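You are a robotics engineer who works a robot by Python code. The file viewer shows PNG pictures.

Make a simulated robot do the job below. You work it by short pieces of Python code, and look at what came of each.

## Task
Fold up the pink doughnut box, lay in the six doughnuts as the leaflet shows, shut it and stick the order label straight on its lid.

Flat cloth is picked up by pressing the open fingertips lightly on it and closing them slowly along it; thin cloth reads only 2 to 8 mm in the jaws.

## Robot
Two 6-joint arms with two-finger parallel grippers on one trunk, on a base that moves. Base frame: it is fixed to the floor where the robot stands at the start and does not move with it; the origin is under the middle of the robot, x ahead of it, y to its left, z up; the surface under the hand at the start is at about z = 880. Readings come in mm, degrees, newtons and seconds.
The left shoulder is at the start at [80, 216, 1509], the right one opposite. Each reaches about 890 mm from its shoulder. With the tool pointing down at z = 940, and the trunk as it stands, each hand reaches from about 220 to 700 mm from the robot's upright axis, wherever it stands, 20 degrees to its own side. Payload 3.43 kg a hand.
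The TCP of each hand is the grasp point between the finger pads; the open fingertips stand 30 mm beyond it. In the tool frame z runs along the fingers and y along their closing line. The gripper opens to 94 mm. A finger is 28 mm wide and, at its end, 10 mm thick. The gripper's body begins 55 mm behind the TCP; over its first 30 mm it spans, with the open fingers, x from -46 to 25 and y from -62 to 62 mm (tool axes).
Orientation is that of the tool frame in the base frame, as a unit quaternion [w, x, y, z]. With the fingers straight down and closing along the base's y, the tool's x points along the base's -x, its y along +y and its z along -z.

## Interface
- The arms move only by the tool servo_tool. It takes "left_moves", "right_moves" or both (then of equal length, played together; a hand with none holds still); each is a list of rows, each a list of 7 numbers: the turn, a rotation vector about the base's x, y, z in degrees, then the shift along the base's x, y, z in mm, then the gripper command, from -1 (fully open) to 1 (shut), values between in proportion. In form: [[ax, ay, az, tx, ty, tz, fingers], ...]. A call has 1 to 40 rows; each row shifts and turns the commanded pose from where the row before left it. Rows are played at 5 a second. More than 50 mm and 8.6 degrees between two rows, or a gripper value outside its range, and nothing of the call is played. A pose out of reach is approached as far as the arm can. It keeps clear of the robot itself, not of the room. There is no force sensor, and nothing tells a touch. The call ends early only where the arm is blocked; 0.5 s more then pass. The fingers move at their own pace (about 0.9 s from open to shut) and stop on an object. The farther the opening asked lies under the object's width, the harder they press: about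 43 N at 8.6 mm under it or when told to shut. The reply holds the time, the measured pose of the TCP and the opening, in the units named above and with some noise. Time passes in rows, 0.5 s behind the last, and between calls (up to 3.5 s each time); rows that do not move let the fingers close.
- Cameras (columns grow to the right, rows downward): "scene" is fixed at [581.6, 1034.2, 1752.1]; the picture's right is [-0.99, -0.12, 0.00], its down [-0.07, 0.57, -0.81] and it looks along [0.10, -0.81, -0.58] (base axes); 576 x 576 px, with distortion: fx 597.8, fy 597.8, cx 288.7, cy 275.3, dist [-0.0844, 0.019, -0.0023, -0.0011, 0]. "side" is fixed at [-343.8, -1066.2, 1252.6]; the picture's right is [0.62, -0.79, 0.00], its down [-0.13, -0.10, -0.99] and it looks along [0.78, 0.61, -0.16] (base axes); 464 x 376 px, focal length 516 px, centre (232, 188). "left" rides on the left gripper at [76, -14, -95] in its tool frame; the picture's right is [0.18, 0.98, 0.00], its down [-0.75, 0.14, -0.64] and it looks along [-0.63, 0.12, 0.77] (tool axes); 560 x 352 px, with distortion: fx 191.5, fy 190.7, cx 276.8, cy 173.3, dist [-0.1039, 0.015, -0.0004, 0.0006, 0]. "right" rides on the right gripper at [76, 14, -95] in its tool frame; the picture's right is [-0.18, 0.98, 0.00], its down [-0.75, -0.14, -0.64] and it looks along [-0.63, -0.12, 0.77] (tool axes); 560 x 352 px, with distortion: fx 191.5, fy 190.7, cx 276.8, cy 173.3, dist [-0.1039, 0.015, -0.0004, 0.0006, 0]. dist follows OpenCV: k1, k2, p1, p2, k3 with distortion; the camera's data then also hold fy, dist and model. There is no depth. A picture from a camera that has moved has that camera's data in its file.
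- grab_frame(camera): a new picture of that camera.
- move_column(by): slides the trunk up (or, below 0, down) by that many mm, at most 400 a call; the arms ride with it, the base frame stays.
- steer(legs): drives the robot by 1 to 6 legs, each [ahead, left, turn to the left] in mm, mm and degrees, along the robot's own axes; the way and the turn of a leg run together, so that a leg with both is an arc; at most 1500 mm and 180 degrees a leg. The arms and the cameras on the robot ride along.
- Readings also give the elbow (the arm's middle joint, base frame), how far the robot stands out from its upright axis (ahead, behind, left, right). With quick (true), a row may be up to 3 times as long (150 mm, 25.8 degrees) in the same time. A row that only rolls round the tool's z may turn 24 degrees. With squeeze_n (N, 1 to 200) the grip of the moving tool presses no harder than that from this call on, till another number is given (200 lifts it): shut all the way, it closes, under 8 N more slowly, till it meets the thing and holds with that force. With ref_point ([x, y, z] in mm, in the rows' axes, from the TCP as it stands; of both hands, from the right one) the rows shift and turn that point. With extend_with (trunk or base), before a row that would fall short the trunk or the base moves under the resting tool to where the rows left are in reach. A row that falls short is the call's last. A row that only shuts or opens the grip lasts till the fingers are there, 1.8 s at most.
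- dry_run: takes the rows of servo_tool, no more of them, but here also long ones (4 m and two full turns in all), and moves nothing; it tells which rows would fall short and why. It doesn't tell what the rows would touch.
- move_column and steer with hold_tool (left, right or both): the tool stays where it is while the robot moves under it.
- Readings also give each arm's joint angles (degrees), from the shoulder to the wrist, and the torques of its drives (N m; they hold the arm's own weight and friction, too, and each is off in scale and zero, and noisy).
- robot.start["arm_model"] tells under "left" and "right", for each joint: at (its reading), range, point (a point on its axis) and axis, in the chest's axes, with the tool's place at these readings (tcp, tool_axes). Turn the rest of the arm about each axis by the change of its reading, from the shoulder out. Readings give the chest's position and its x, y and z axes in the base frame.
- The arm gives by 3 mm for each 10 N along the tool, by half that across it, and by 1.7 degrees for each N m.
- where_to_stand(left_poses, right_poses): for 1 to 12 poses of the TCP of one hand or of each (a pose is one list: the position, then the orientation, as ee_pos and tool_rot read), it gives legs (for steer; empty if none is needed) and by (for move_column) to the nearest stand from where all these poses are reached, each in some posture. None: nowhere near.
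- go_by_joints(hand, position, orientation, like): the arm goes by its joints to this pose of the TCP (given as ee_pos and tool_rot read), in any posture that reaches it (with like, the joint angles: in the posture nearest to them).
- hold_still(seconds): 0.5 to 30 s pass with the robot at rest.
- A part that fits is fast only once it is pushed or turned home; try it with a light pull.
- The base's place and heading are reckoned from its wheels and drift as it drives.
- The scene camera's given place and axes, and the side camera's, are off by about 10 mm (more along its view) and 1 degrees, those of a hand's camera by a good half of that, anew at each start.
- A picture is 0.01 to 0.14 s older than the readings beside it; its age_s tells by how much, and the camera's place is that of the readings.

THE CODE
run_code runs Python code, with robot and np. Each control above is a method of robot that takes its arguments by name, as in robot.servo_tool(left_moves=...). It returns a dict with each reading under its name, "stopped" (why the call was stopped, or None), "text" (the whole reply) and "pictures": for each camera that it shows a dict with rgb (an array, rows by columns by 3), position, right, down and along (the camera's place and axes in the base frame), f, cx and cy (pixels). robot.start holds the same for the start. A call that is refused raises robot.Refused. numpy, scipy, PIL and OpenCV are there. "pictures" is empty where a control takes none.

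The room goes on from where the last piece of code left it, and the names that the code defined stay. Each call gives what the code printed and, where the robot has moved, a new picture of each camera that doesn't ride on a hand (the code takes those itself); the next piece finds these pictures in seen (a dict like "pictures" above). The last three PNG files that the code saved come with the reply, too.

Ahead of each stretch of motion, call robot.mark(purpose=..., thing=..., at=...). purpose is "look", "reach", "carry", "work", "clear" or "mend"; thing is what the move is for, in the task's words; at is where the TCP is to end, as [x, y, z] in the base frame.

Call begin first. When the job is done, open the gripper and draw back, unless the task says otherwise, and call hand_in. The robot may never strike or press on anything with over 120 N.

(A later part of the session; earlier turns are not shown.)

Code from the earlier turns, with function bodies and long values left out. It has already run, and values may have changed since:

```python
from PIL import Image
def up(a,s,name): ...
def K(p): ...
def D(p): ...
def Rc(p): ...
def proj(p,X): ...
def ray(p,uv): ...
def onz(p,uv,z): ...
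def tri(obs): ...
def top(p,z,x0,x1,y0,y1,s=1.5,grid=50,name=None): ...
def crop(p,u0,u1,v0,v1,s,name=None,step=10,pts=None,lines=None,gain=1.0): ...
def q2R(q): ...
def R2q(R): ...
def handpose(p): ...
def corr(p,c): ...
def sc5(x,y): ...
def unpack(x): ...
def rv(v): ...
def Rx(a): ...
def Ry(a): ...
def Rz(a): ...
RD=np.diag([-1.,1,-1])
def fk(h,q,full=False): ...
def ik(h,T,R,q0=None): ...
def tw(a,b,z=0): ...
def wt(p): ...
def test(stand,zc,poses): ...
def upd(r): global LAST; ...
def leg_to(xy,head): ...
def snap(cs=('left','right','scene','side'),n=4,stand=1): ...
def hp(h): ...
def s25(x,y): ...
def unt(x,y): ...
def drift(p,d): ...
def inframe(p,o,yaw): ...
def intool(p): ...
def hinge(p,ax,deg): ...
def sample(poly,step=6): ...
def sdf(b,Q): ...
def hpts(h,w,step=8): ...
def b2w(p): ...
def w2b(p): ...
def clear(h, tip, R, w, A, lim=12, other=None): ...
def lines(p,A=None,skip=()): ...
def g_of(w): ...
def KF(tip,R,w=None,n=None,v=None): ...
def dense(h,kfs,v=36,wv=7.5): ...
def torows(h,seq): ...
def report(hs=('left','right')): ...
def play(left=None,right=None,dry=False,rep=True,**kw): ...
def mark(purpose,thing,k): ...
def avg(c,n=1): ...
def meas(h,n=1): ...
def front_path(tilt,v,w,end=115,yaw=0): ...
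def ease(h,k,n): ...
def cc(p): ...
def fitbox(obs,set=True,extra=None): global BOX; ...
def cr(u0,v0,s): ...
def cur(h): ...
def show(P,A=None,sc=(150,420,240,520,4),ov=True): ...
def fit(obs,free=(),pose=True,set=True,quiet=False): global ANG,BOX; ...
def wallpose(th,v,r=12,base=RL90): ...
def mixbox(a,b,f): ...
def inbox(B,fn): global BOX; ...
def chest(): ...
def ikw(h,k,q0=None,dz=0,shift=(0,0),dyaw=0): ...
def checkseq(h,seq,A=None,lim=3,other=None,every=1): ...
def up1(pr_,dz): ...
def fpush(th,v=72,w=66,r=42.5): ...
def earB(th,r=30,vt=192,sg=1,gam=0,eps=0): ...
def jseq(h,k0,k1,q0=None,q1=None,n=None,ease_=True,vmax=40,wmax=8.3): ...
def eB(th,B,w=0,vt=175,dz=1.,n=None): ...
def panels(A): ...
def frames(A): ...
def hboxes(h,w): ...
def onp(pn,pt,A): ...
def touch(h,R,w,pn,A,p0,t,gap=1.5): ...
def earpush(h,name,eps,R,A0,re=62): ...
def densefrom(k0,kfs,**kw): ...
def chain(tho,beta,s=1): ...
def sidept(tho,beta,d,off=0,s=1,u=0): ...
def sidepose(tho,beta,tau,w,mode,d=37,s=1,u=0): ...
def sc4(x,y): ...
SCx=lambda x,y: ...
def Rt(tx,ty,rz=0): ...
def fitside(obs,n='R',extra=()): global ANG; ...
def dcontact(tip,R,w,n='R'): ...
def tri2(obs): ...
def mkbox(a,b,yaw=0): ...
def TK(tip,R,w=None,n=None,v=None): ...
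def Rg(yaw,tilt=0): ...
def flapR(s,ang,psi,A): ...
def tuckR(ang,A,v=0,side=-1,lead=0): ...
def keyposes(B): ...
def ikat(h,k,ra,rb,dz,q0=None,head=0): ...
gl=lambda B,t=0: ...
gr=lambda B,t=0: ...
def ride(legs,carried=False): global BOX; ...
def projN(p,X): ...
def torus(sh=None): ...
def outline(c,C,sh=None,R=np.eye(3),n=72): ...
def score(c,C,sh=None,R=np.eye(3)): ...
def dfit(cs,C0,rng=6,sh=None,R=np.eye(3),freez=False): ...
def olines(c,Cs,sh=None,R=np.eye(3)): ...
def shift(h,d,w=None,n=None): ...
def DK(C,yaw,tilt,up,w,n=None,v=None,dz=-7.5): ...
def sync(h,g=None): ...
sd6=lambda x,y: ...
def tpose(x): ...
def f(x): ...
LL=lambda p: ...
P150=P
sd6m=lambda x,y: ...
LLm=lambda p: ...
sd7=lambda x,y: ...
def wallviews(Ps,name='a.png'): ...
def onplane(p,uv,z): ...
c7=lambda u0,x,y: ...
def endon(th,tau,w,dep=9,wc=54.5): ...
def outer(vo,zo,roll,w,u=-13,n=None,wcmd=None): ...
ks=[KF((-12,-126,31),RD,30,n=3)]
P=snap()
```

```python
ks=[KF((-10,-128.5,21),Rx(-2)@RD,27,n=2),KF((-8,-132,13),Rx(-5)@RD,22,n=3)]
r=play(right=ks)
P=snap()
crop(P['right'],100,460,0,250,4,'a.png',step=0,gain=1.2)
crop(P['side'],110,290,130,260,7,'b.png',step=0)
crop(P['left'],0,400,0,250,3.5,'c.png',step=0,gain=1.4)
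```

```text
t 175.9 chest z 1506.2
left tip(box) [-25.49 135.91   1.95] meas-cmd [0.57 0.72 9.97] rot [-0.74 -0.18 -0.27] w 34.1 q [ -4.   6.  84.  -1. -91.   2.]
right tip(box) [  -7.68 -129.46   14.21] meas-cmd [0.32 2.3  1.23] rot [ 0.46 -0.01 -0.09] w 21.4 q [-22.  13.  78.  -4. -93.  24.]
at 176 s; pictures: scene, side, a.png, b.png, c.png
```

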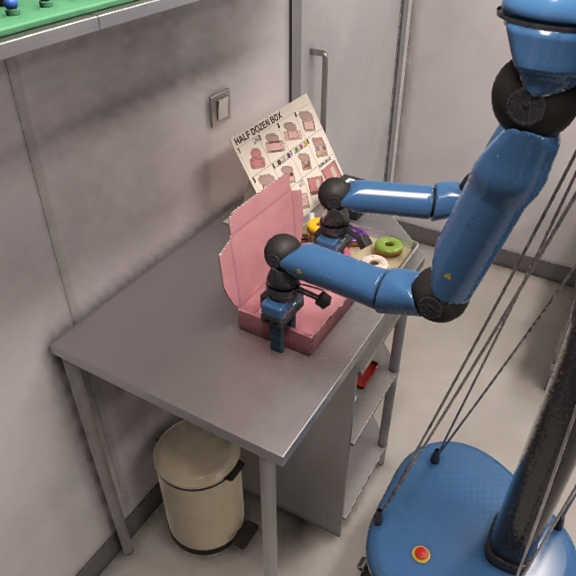

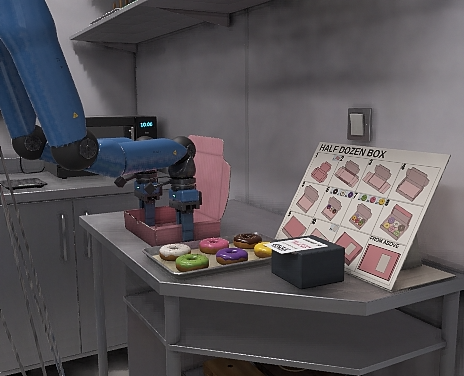

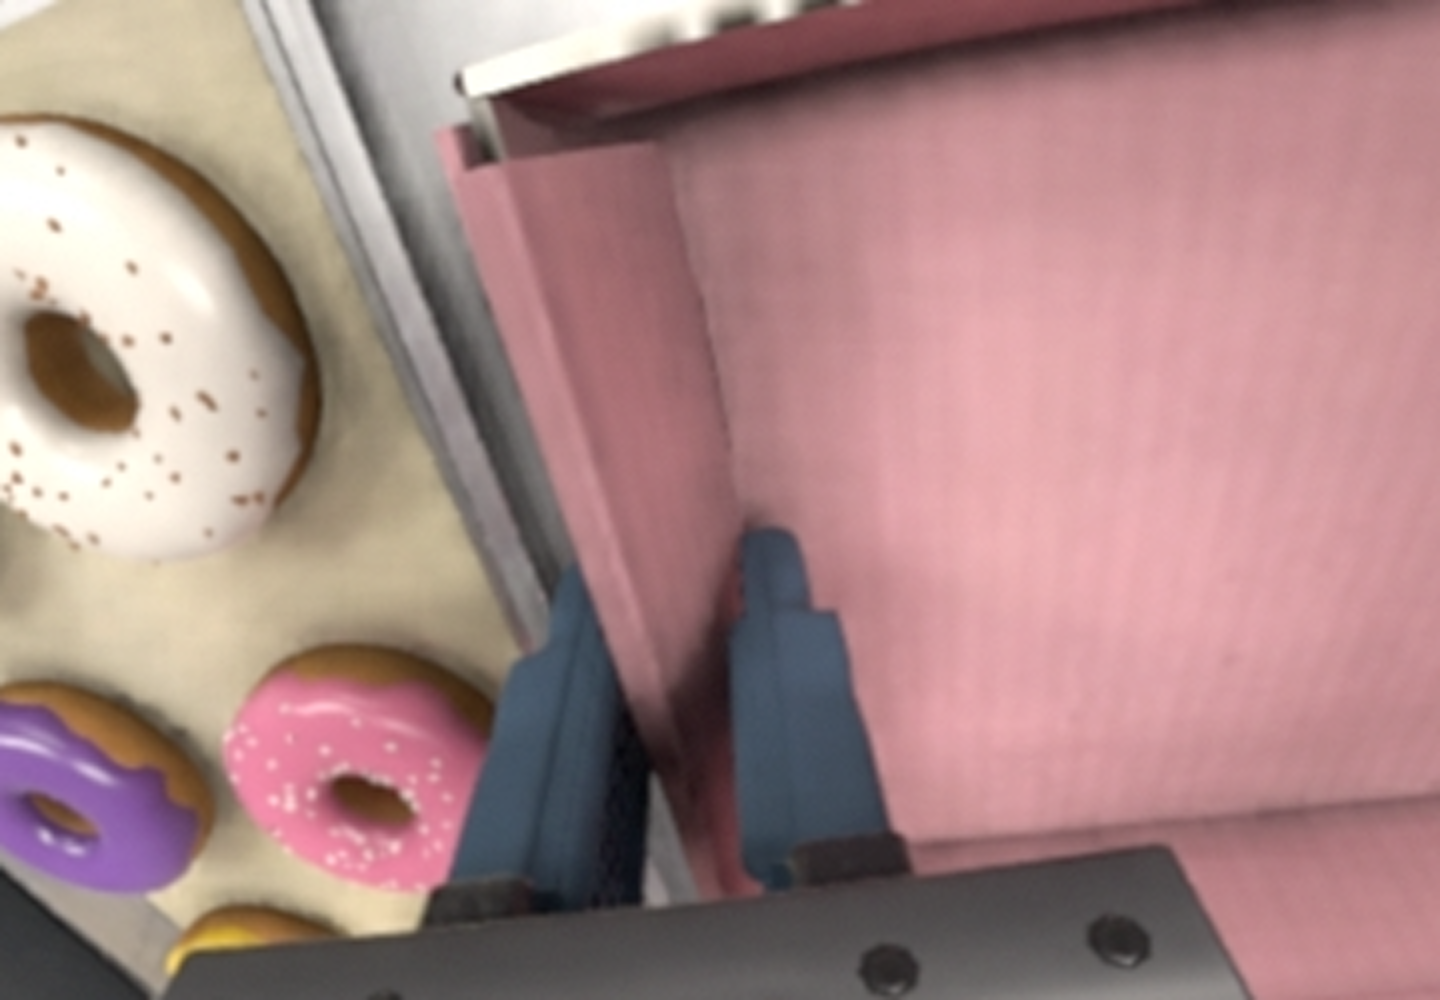

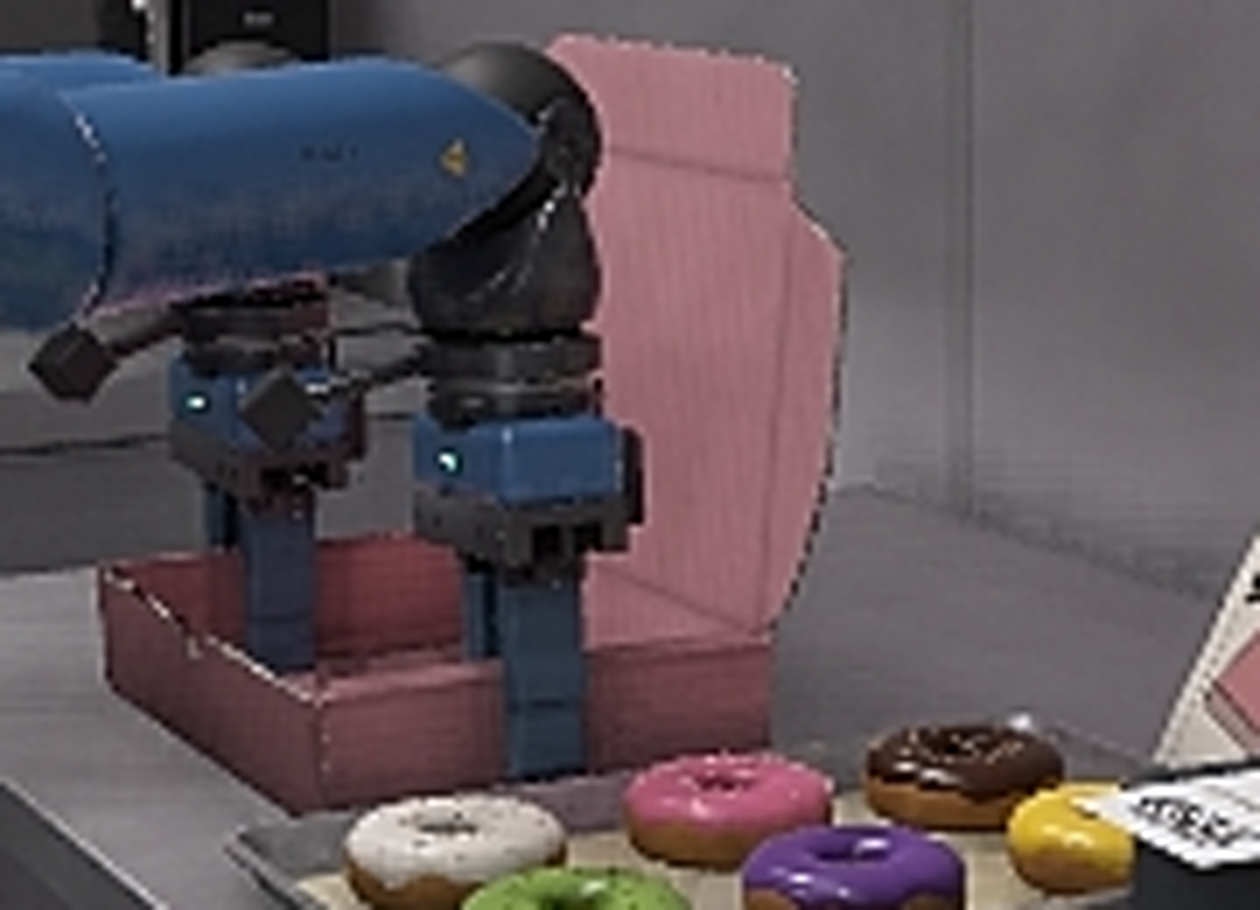

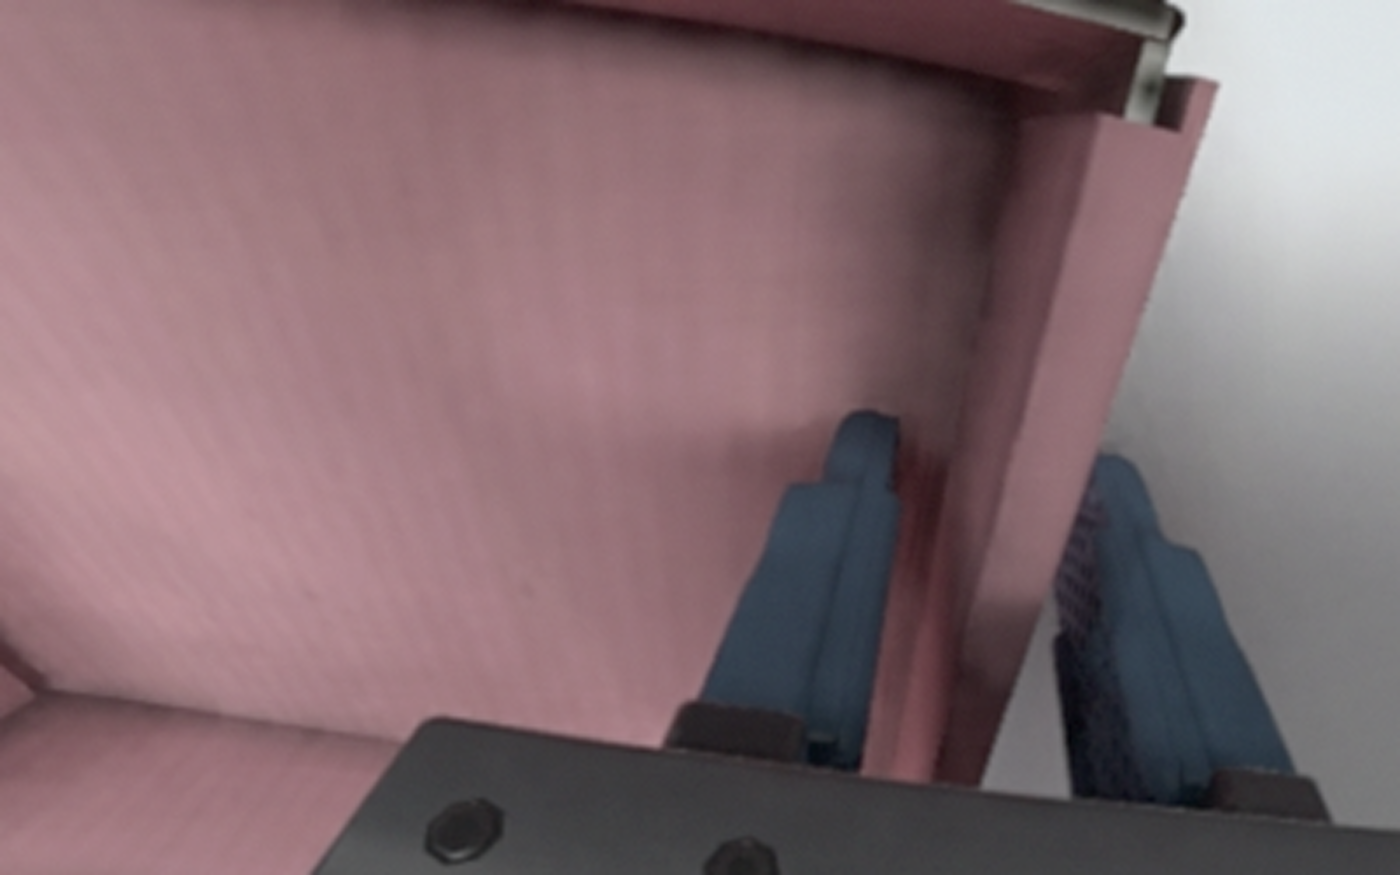

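```python
ks=[KF((-6,-136,12),Rx(-7)@RD,10,n=3),KF((-6,-136.5,12),Rx(-7)@RD,0,n=3)]
r=play(right=ks)
P=snap()
crop(P['right'],180,360,0,200,6,'a.png',step=0,gain=1.3)
crop(P['side'],110,290,130,260,7,'b.png',step=0)
```

```text
t 177.7 chest z 1506.2
left tip(box) [-24.83 135.31   1.07] meas-cmd [1.17 0.17 9.09] rot [-0.85 -0.29 -0.2 ] w 34.4 q [ -4.   6.  84.  -1. -91.   3.]
right tip(box) [  -6.92 -133.34   12.56] meas-cmd [-0.89  2.01  0.68] rot [2.2  0.12 0.63] w 13.2 q [-22.  13.  78.  -4. -93.  23.]
at 178 s; pictures: scene, side, a.png, b.png
```

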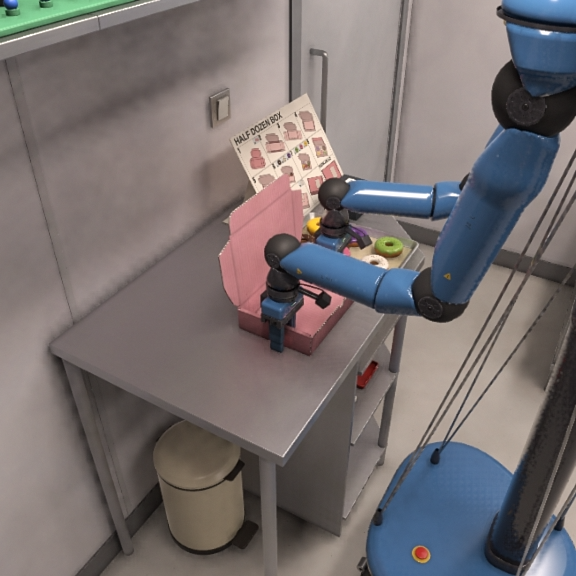

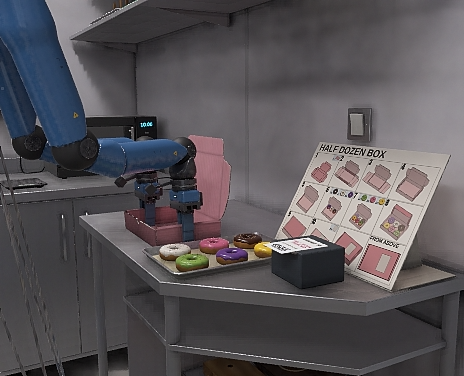

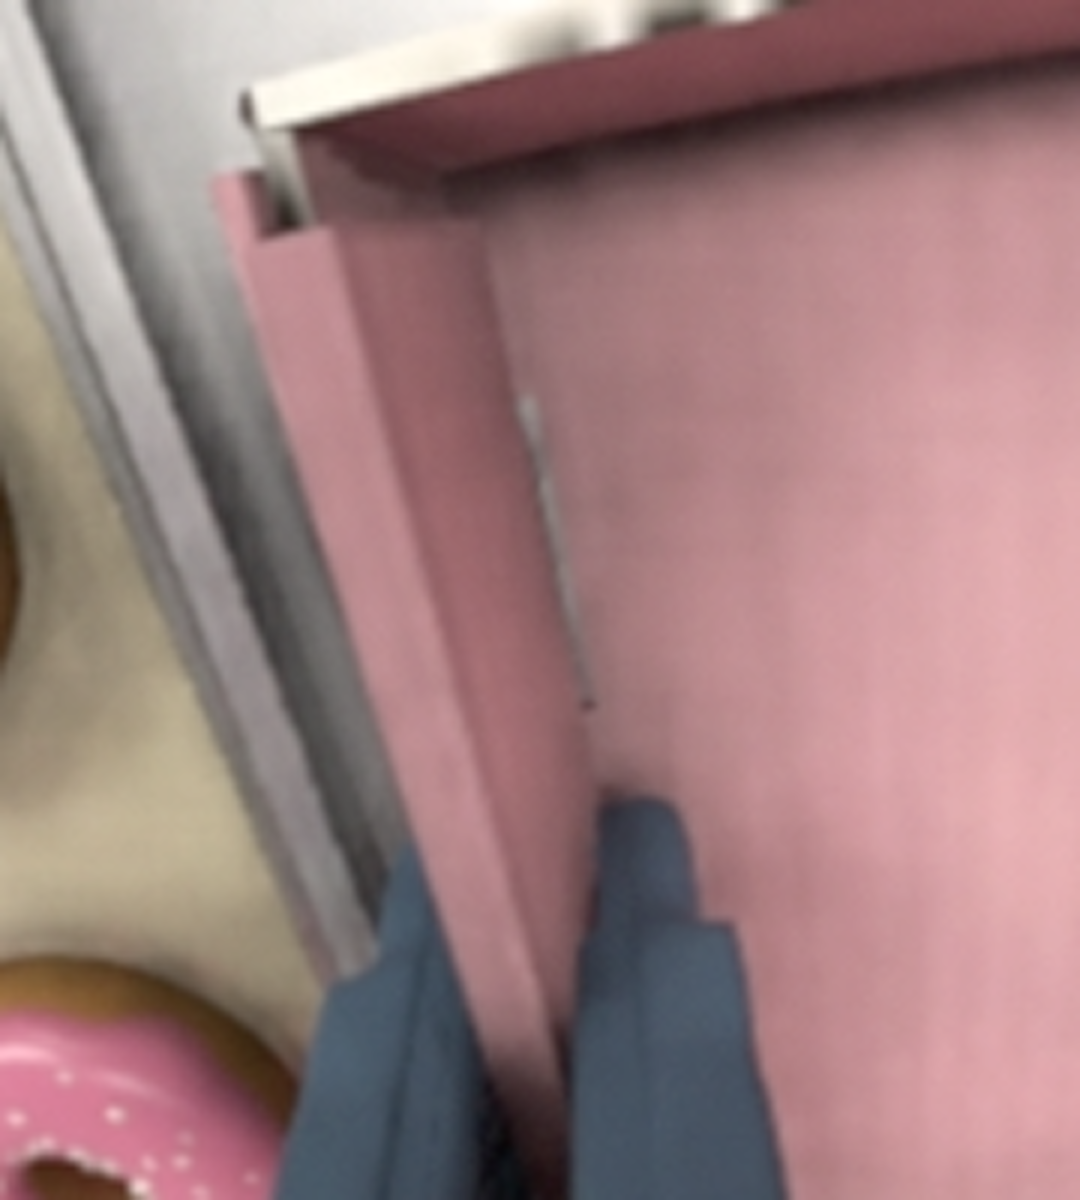

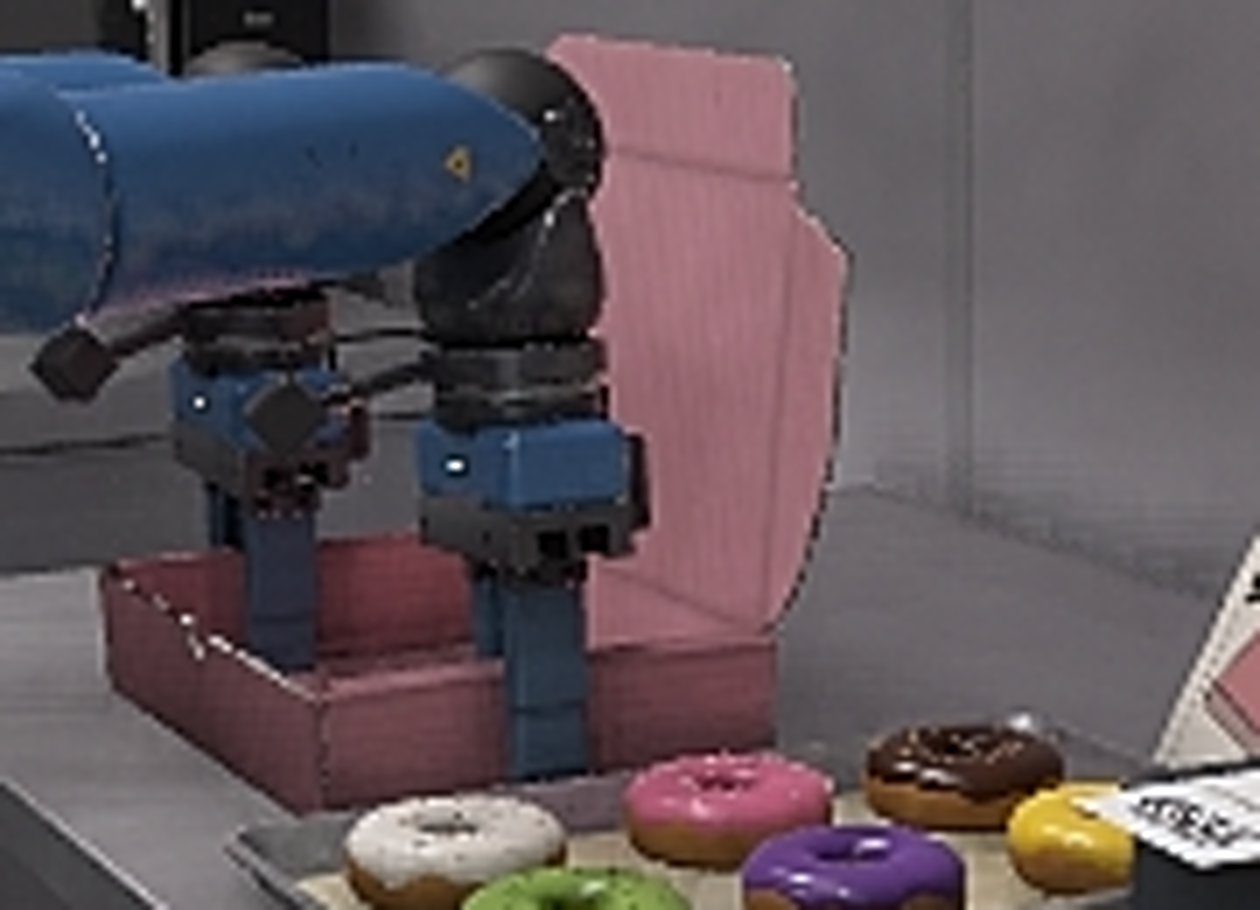

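```python
Pa=P
ks=[KF((-6,-136.5,4),Rx(-7)@RD,0,n=3),KF((-6,-136.5,-6),Rx(-7)@RD,0,n=4)]
r=play(right=ks,squeeze_n=11)
P=snap()
Image.fromarray(np.hstack([crop(p['right'],200,320,0,160,7,step=0,gain=1.3) for p in (Pa,P)])).save('a.png')
crop(P['side'],110,290,130,260,7,'b.png',step=0)
```

```text
t 179.5 chest z 1506.8
left tip(box) [-24.77 135.45   1.04] meas-cmd [1.13 0.31 9.06] rot [-0.84 -0.49 -0.16] w 34.3 q [ -4.   6.  84.  -1. -90.   3.]
right tip(box) [  -5.24 -132.34    2.3 ] meas-cmd [0.52 3.51 8.37] rot [ 1.25 -0.42  0.32] w 15.5 q [-22.  13.  75.  -5. -91.  24.]
at 180 s; pictures: scene, side, a.png, b.png
```

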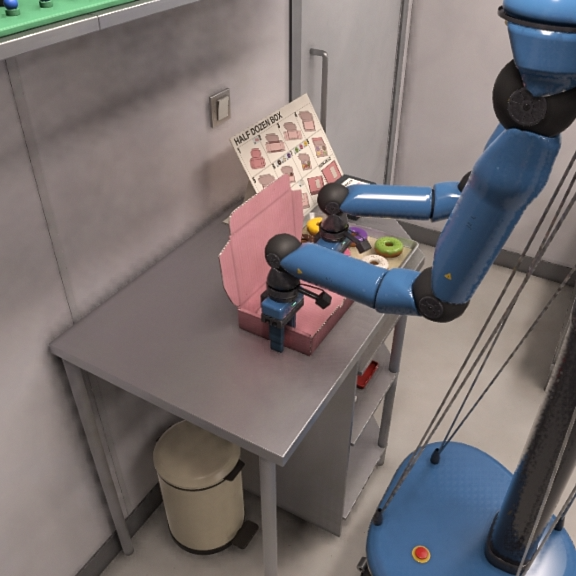

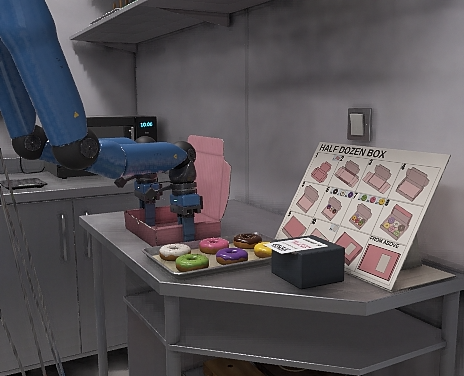

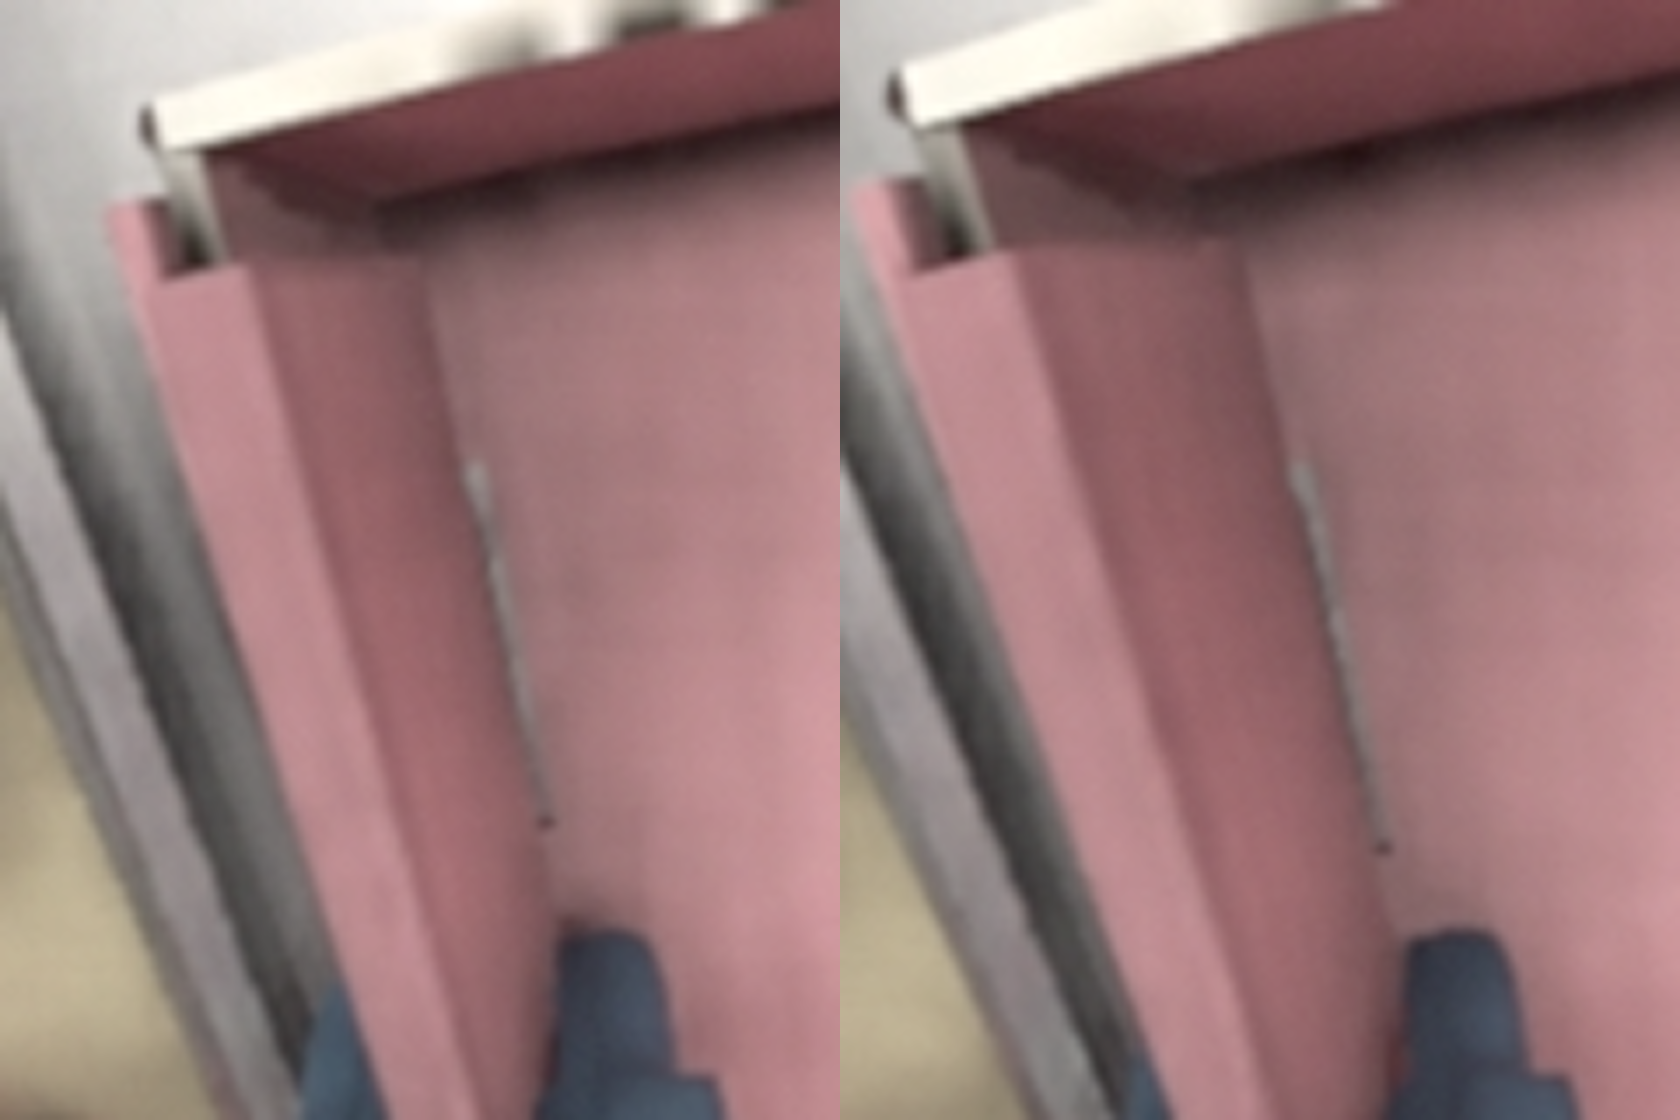

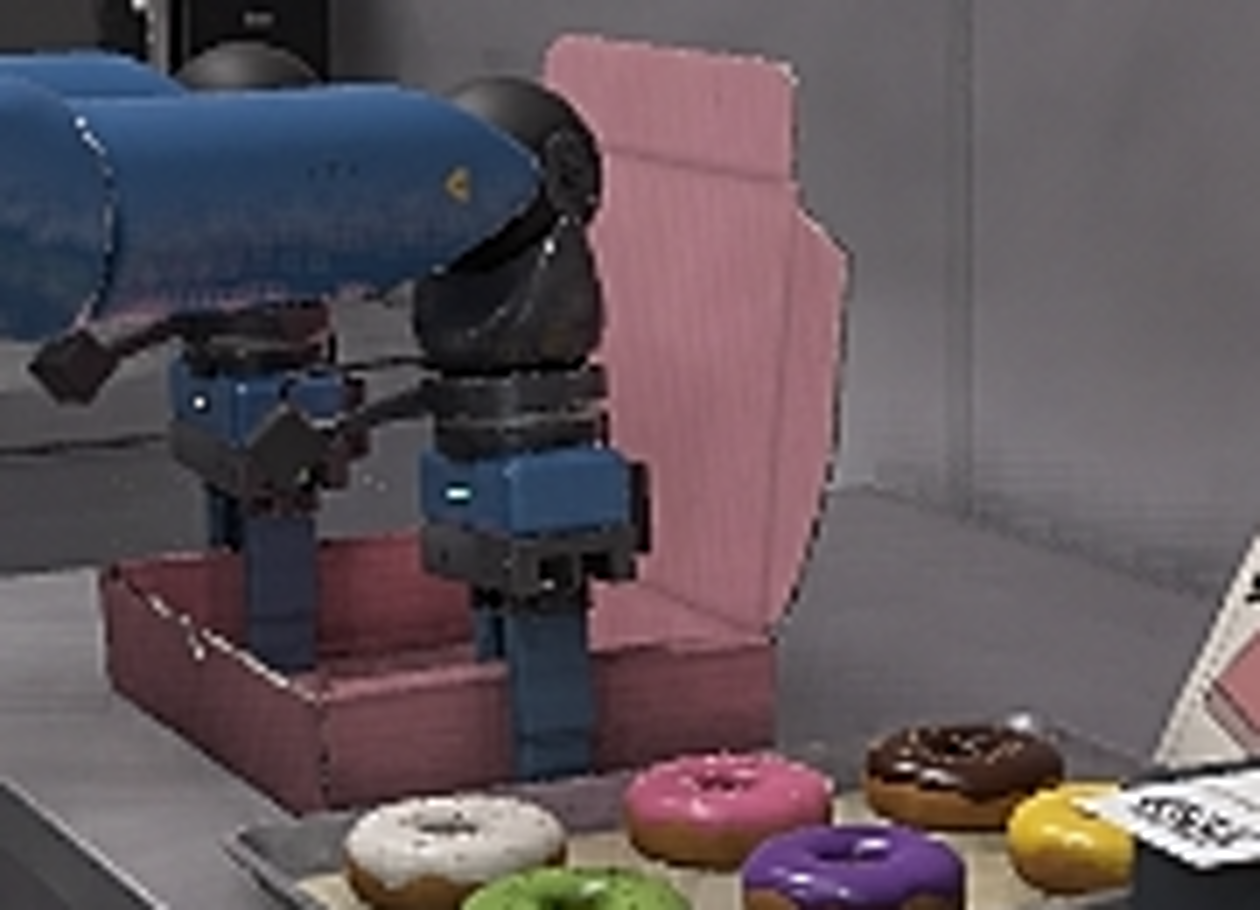

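```python
Pa=P
k=KF((-5.5,-133,2.5),Rx(-6)@RD,0,n=2)
mark('clear','right side wall of the doughnut box',k)
r=play(right=[k,KF((-5.5,-132,3.5),Rx(-6)@RD,29,n=1),KF((-5.5,-131,4),Rx(-5)@RD,29,n=2)])
P=snap()
Image.fromarray(np.hstack([crop(p['right'],200,320,0,160,7,step=0,gain=1.3) for p in (Pa,P)])).save('a.png')
crop(P['side'],110,290,130,260,7,'b.png',step=0)
```

```text
t 180.7 chest z 1507.0
left tip(box) [-25.43 135.45   2.26] meas-cmd [ 0.58  0.31 10.28] rot [-0.83 -0.28 -0.11] w 34.3 q [ -4.   6.  84.  -1. -91.   3.]
right tip(box) [  -5.07 -129.38    4.12] meas-cmd [0.35 1.51 0.13] rot [ 0.21 -0.17 -0.06] w 29.4 q [-22.  13.  76.  -4. -91.  24.]
at 181 s; pictures: scene, side, a.png, b.png
```

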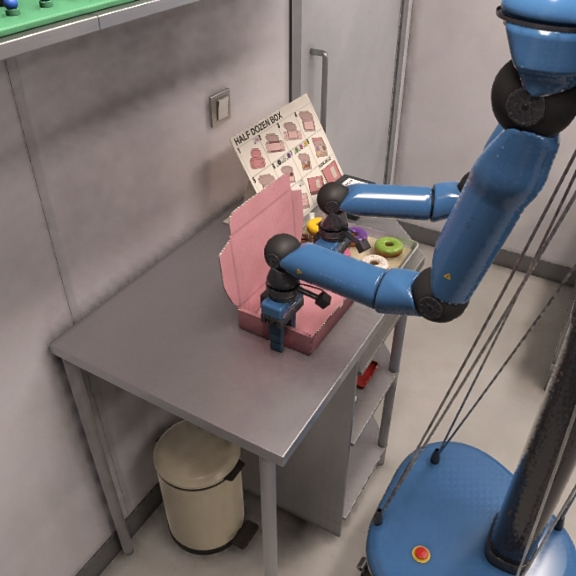

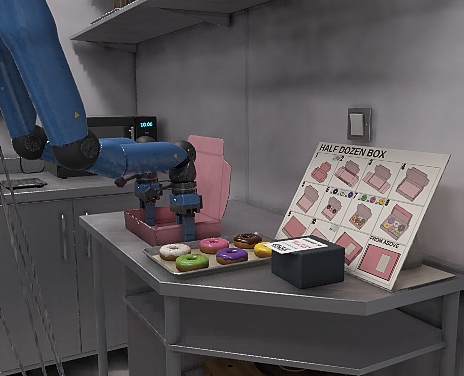

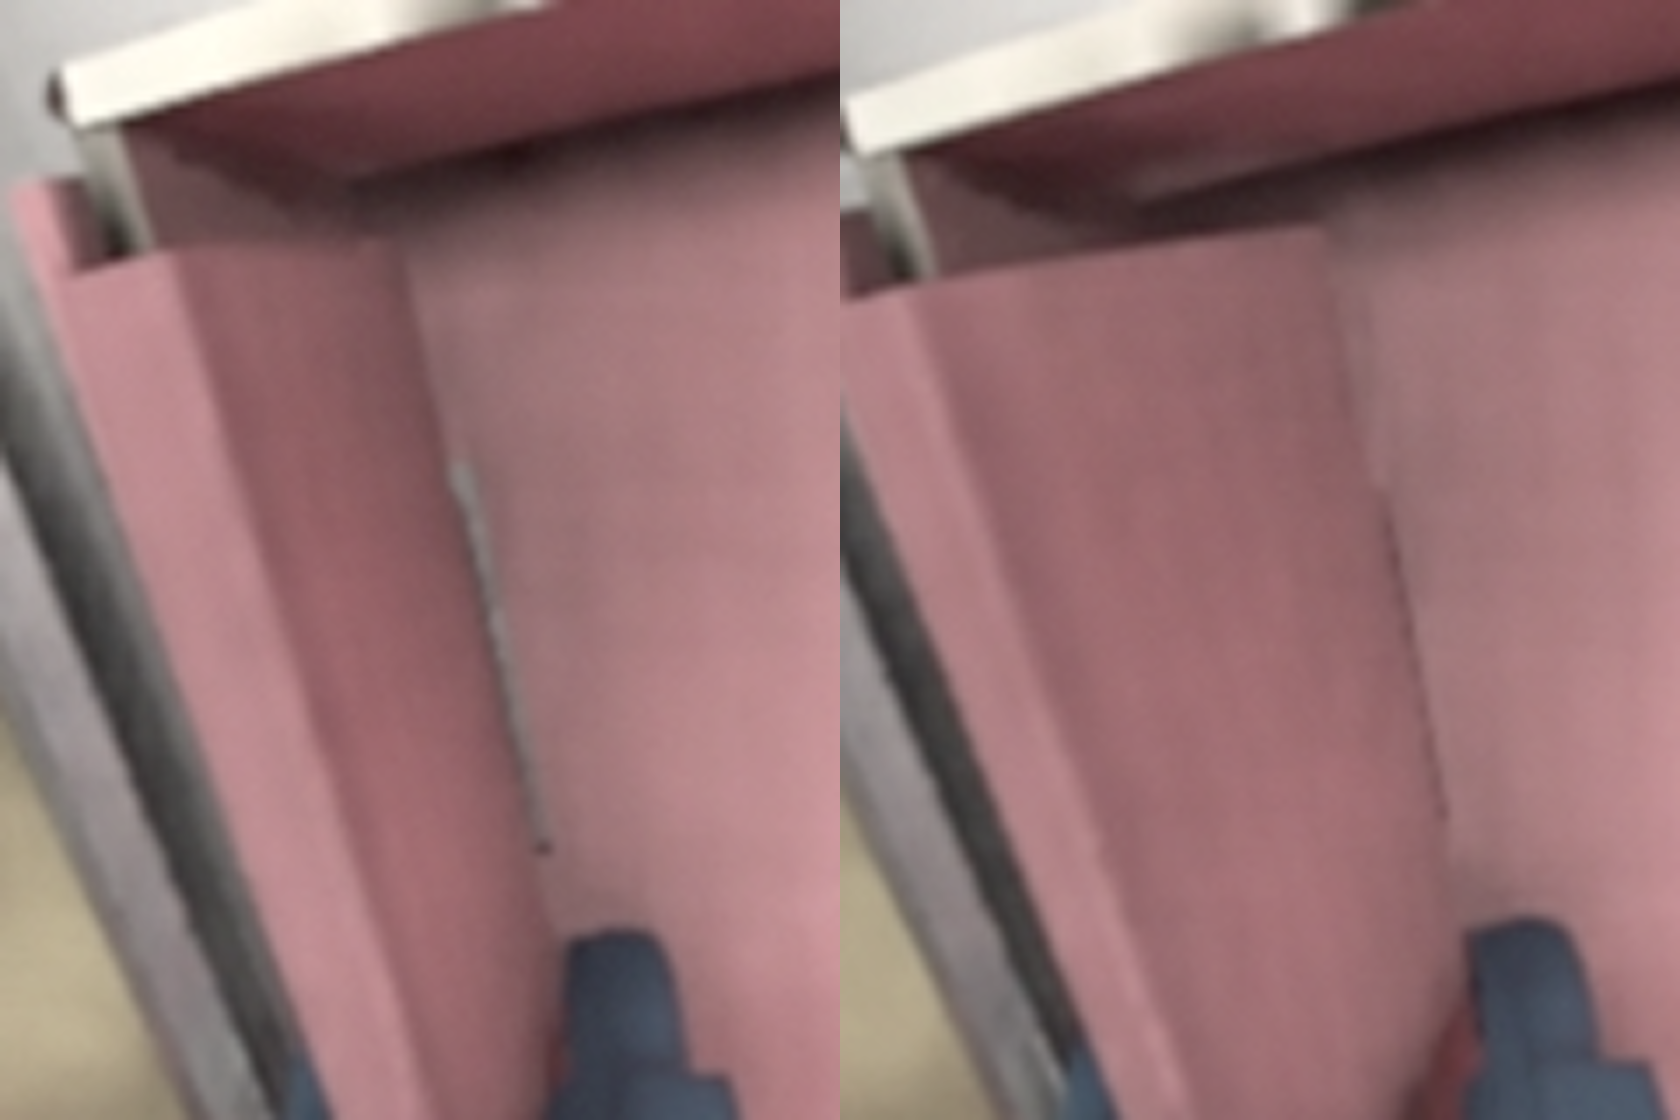

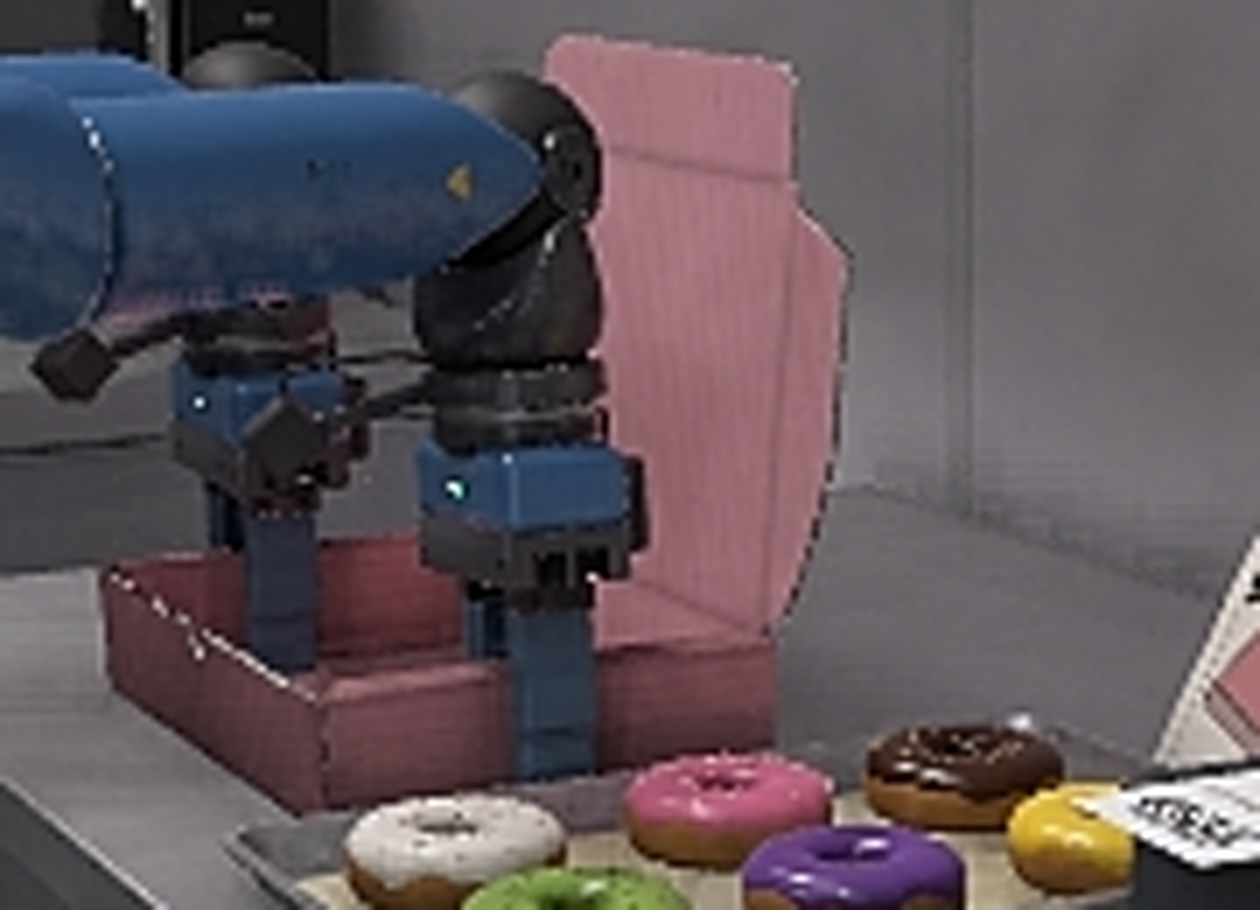

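```python
Pr_pinch=Pa; Pr_open=P
L=[]
for n,v in list(globals().items()):
    if isinstance(v,dict) and 'left' in v and isinstance(v['left'],dict) and 'rgb' in v['left']:
        L.append((n,v['left'].get('t'),w2b(np.array(v['left']['position'])).round(1), w2b(np.array(v['right']['position'])).round(1) if 'right' in v else None))
for l in L: print(l)
print(P['left'].keys())
```

```text
('P', None, array([-101.7,  117.6,  126.6]), array([ -81.4, -104.9,  127.3]))
('P0', None, array([-220.8,  -25.5,  307. ]), array([-106.4, -470.9,  212.5]))
('P1', None, array([-99.5, 209.6, 305.9]), array([-161.8, -243.3,  212.3]))
('P2', None, array([-439.8,  320.7,  103.9]), array([-35.3,  56. , 135.2]))
('P3', None, array([-439.3,  320.8,  104.5]), array([-192.8,  202.1,  125.7]))
('P4', None, array([-439.4,  320.6,  104.6]), array([-179.3,  197.6,  126.2]))
('P5', None, array([-337.7,  316.6,   83.5]), array([-179.5,  200.2,  125.7]))
('P6', None, array([-288.5,  419.1,  157.7]), array([-180.7,  198.9,  126.2]))
('P7', None, array([-243. ,  413.9,  122.8]), array([-180.4,  198.3,  124.5]))
('P8', None, array([-195.5,  405.1,  156.5]), array([-230.8,  192.8,  112.4]))
('P9', None, array([-194.6,  405.2,  154.2]), array([-230.9,  192.9,  112.4]))
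('P10', None, array([-118.7,  404.4,  134.3]), array([-230.9,  193. ,  112.4]))
('P11', None, array([-79.9, 404. , 117.7]), array([-231. ,  192.9,  112.4]))
('P12', None, array([-195.8,  404.9,  139.8]), array([-230.9,  193. ,  112.4]))
('P13', None, array([-119.3,  395.7,  149. ]), array([-195.7,  204.5,   87. ]))
('P14', None, array([-170.2,  397.5,  165.7]), array([-195.3,  205. ,   87.1]))
('P15', None, array([-134.8,  575.4,  245.3]), array([-87.1, -65.6, 126.8]))
('P16', None, array([-103.2,  576.8,   15.9]), array([-86.1, -67. , 126.8]))
('P17', None, array([-86. , 530.9, -42.6]), array([-86.9, -65.6, 125.2]))
('P18', None, array([-40.2, 543.3, -31.3]), array([-87.1, -65.8, 125. ]))
('P19', None, array([-105.7,  580.4,  189.7]), array([-87.2, -67.2, 125.5]))
('P20', None, array([-140.9,  344.5,  150.6]), array([-149.4,  170.2,  127.2]))
('P21', None, array([-238. ,  515.3,  154.9]), array([-149.3,  170.3,  127.1]))
('P22', None, array([-202.1,  378.3,  207.6]), array([-149.3,  170.4,  127.2]))
('P23', None, array([-187.6,  315. ,  188. ]), array([-149.5,  170.3,  127.1]))
('P136', None, array([-185.1,  317.5,  132.5]), array([-130.2,  105.2,  133. ]))
('P140', None, array([-66. , 126.2, 153.6]), array([ -60. , -111.2,  153. ]))
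('Pm', None, array([-70.6, 127.2, 200.6]), array([ -60.8, -109.5,  198.5]))
('P145', None, array([-66.5, 144.3, 212.3]), array([ -64.1, -139. ,  197.7]))
('P150', None, array([-101.9,  127.3,  137.8]), array([ -64.2, -140.7,  198.1]))
('Pa', None, array([-101.5,  117.7,  125.1]), array([ -82.3, -106.3,  124.7]))
('Pr_pinch', None, array([-101.5,  117.7,  125.1]), array([ -82.3, -106.3,  124.7]))
('Pr_open', None, array([-101.7,  117.6,  126.6]), array([ -81.4, -104.9,  127.3]))
dict_keys(['position', 'right', 'down', 'along', 'f', 'cx', 'cy', 'fy', 'dist', 'model', 'age_s', 'rgb', 'cam', 'stand'])
at 181 s; pictures: none, as the robot has not moved
```

```python
Pz=snap(n=12)
a=crop(Pr_pinch['right'],195,305,0,140,8,step=10,gain=1.4)
b=crop(Pz['right'],185,295,0,140,8,step=10,gain=1.4)
Image.fromarray(np.hstack([a,b])).save('a.png')
a=crop(P150['left'],255,365,0,140,8,step=10,gain=1.8)
b=crop(Pz['left'],250,360,0,140,8,step=10,gain=1.8)
Image.fromarray(np.hstack([a,b])).save('b.png')
Image.fromarray(np.vstack([crop(p['side'],140,230,210,250,16,step=0,gain=1.3) for p in (Pr_pinch,Pz)])).save('c.png')
```

```text
at 181 s; pictures: a.png, b.png, c.png
```

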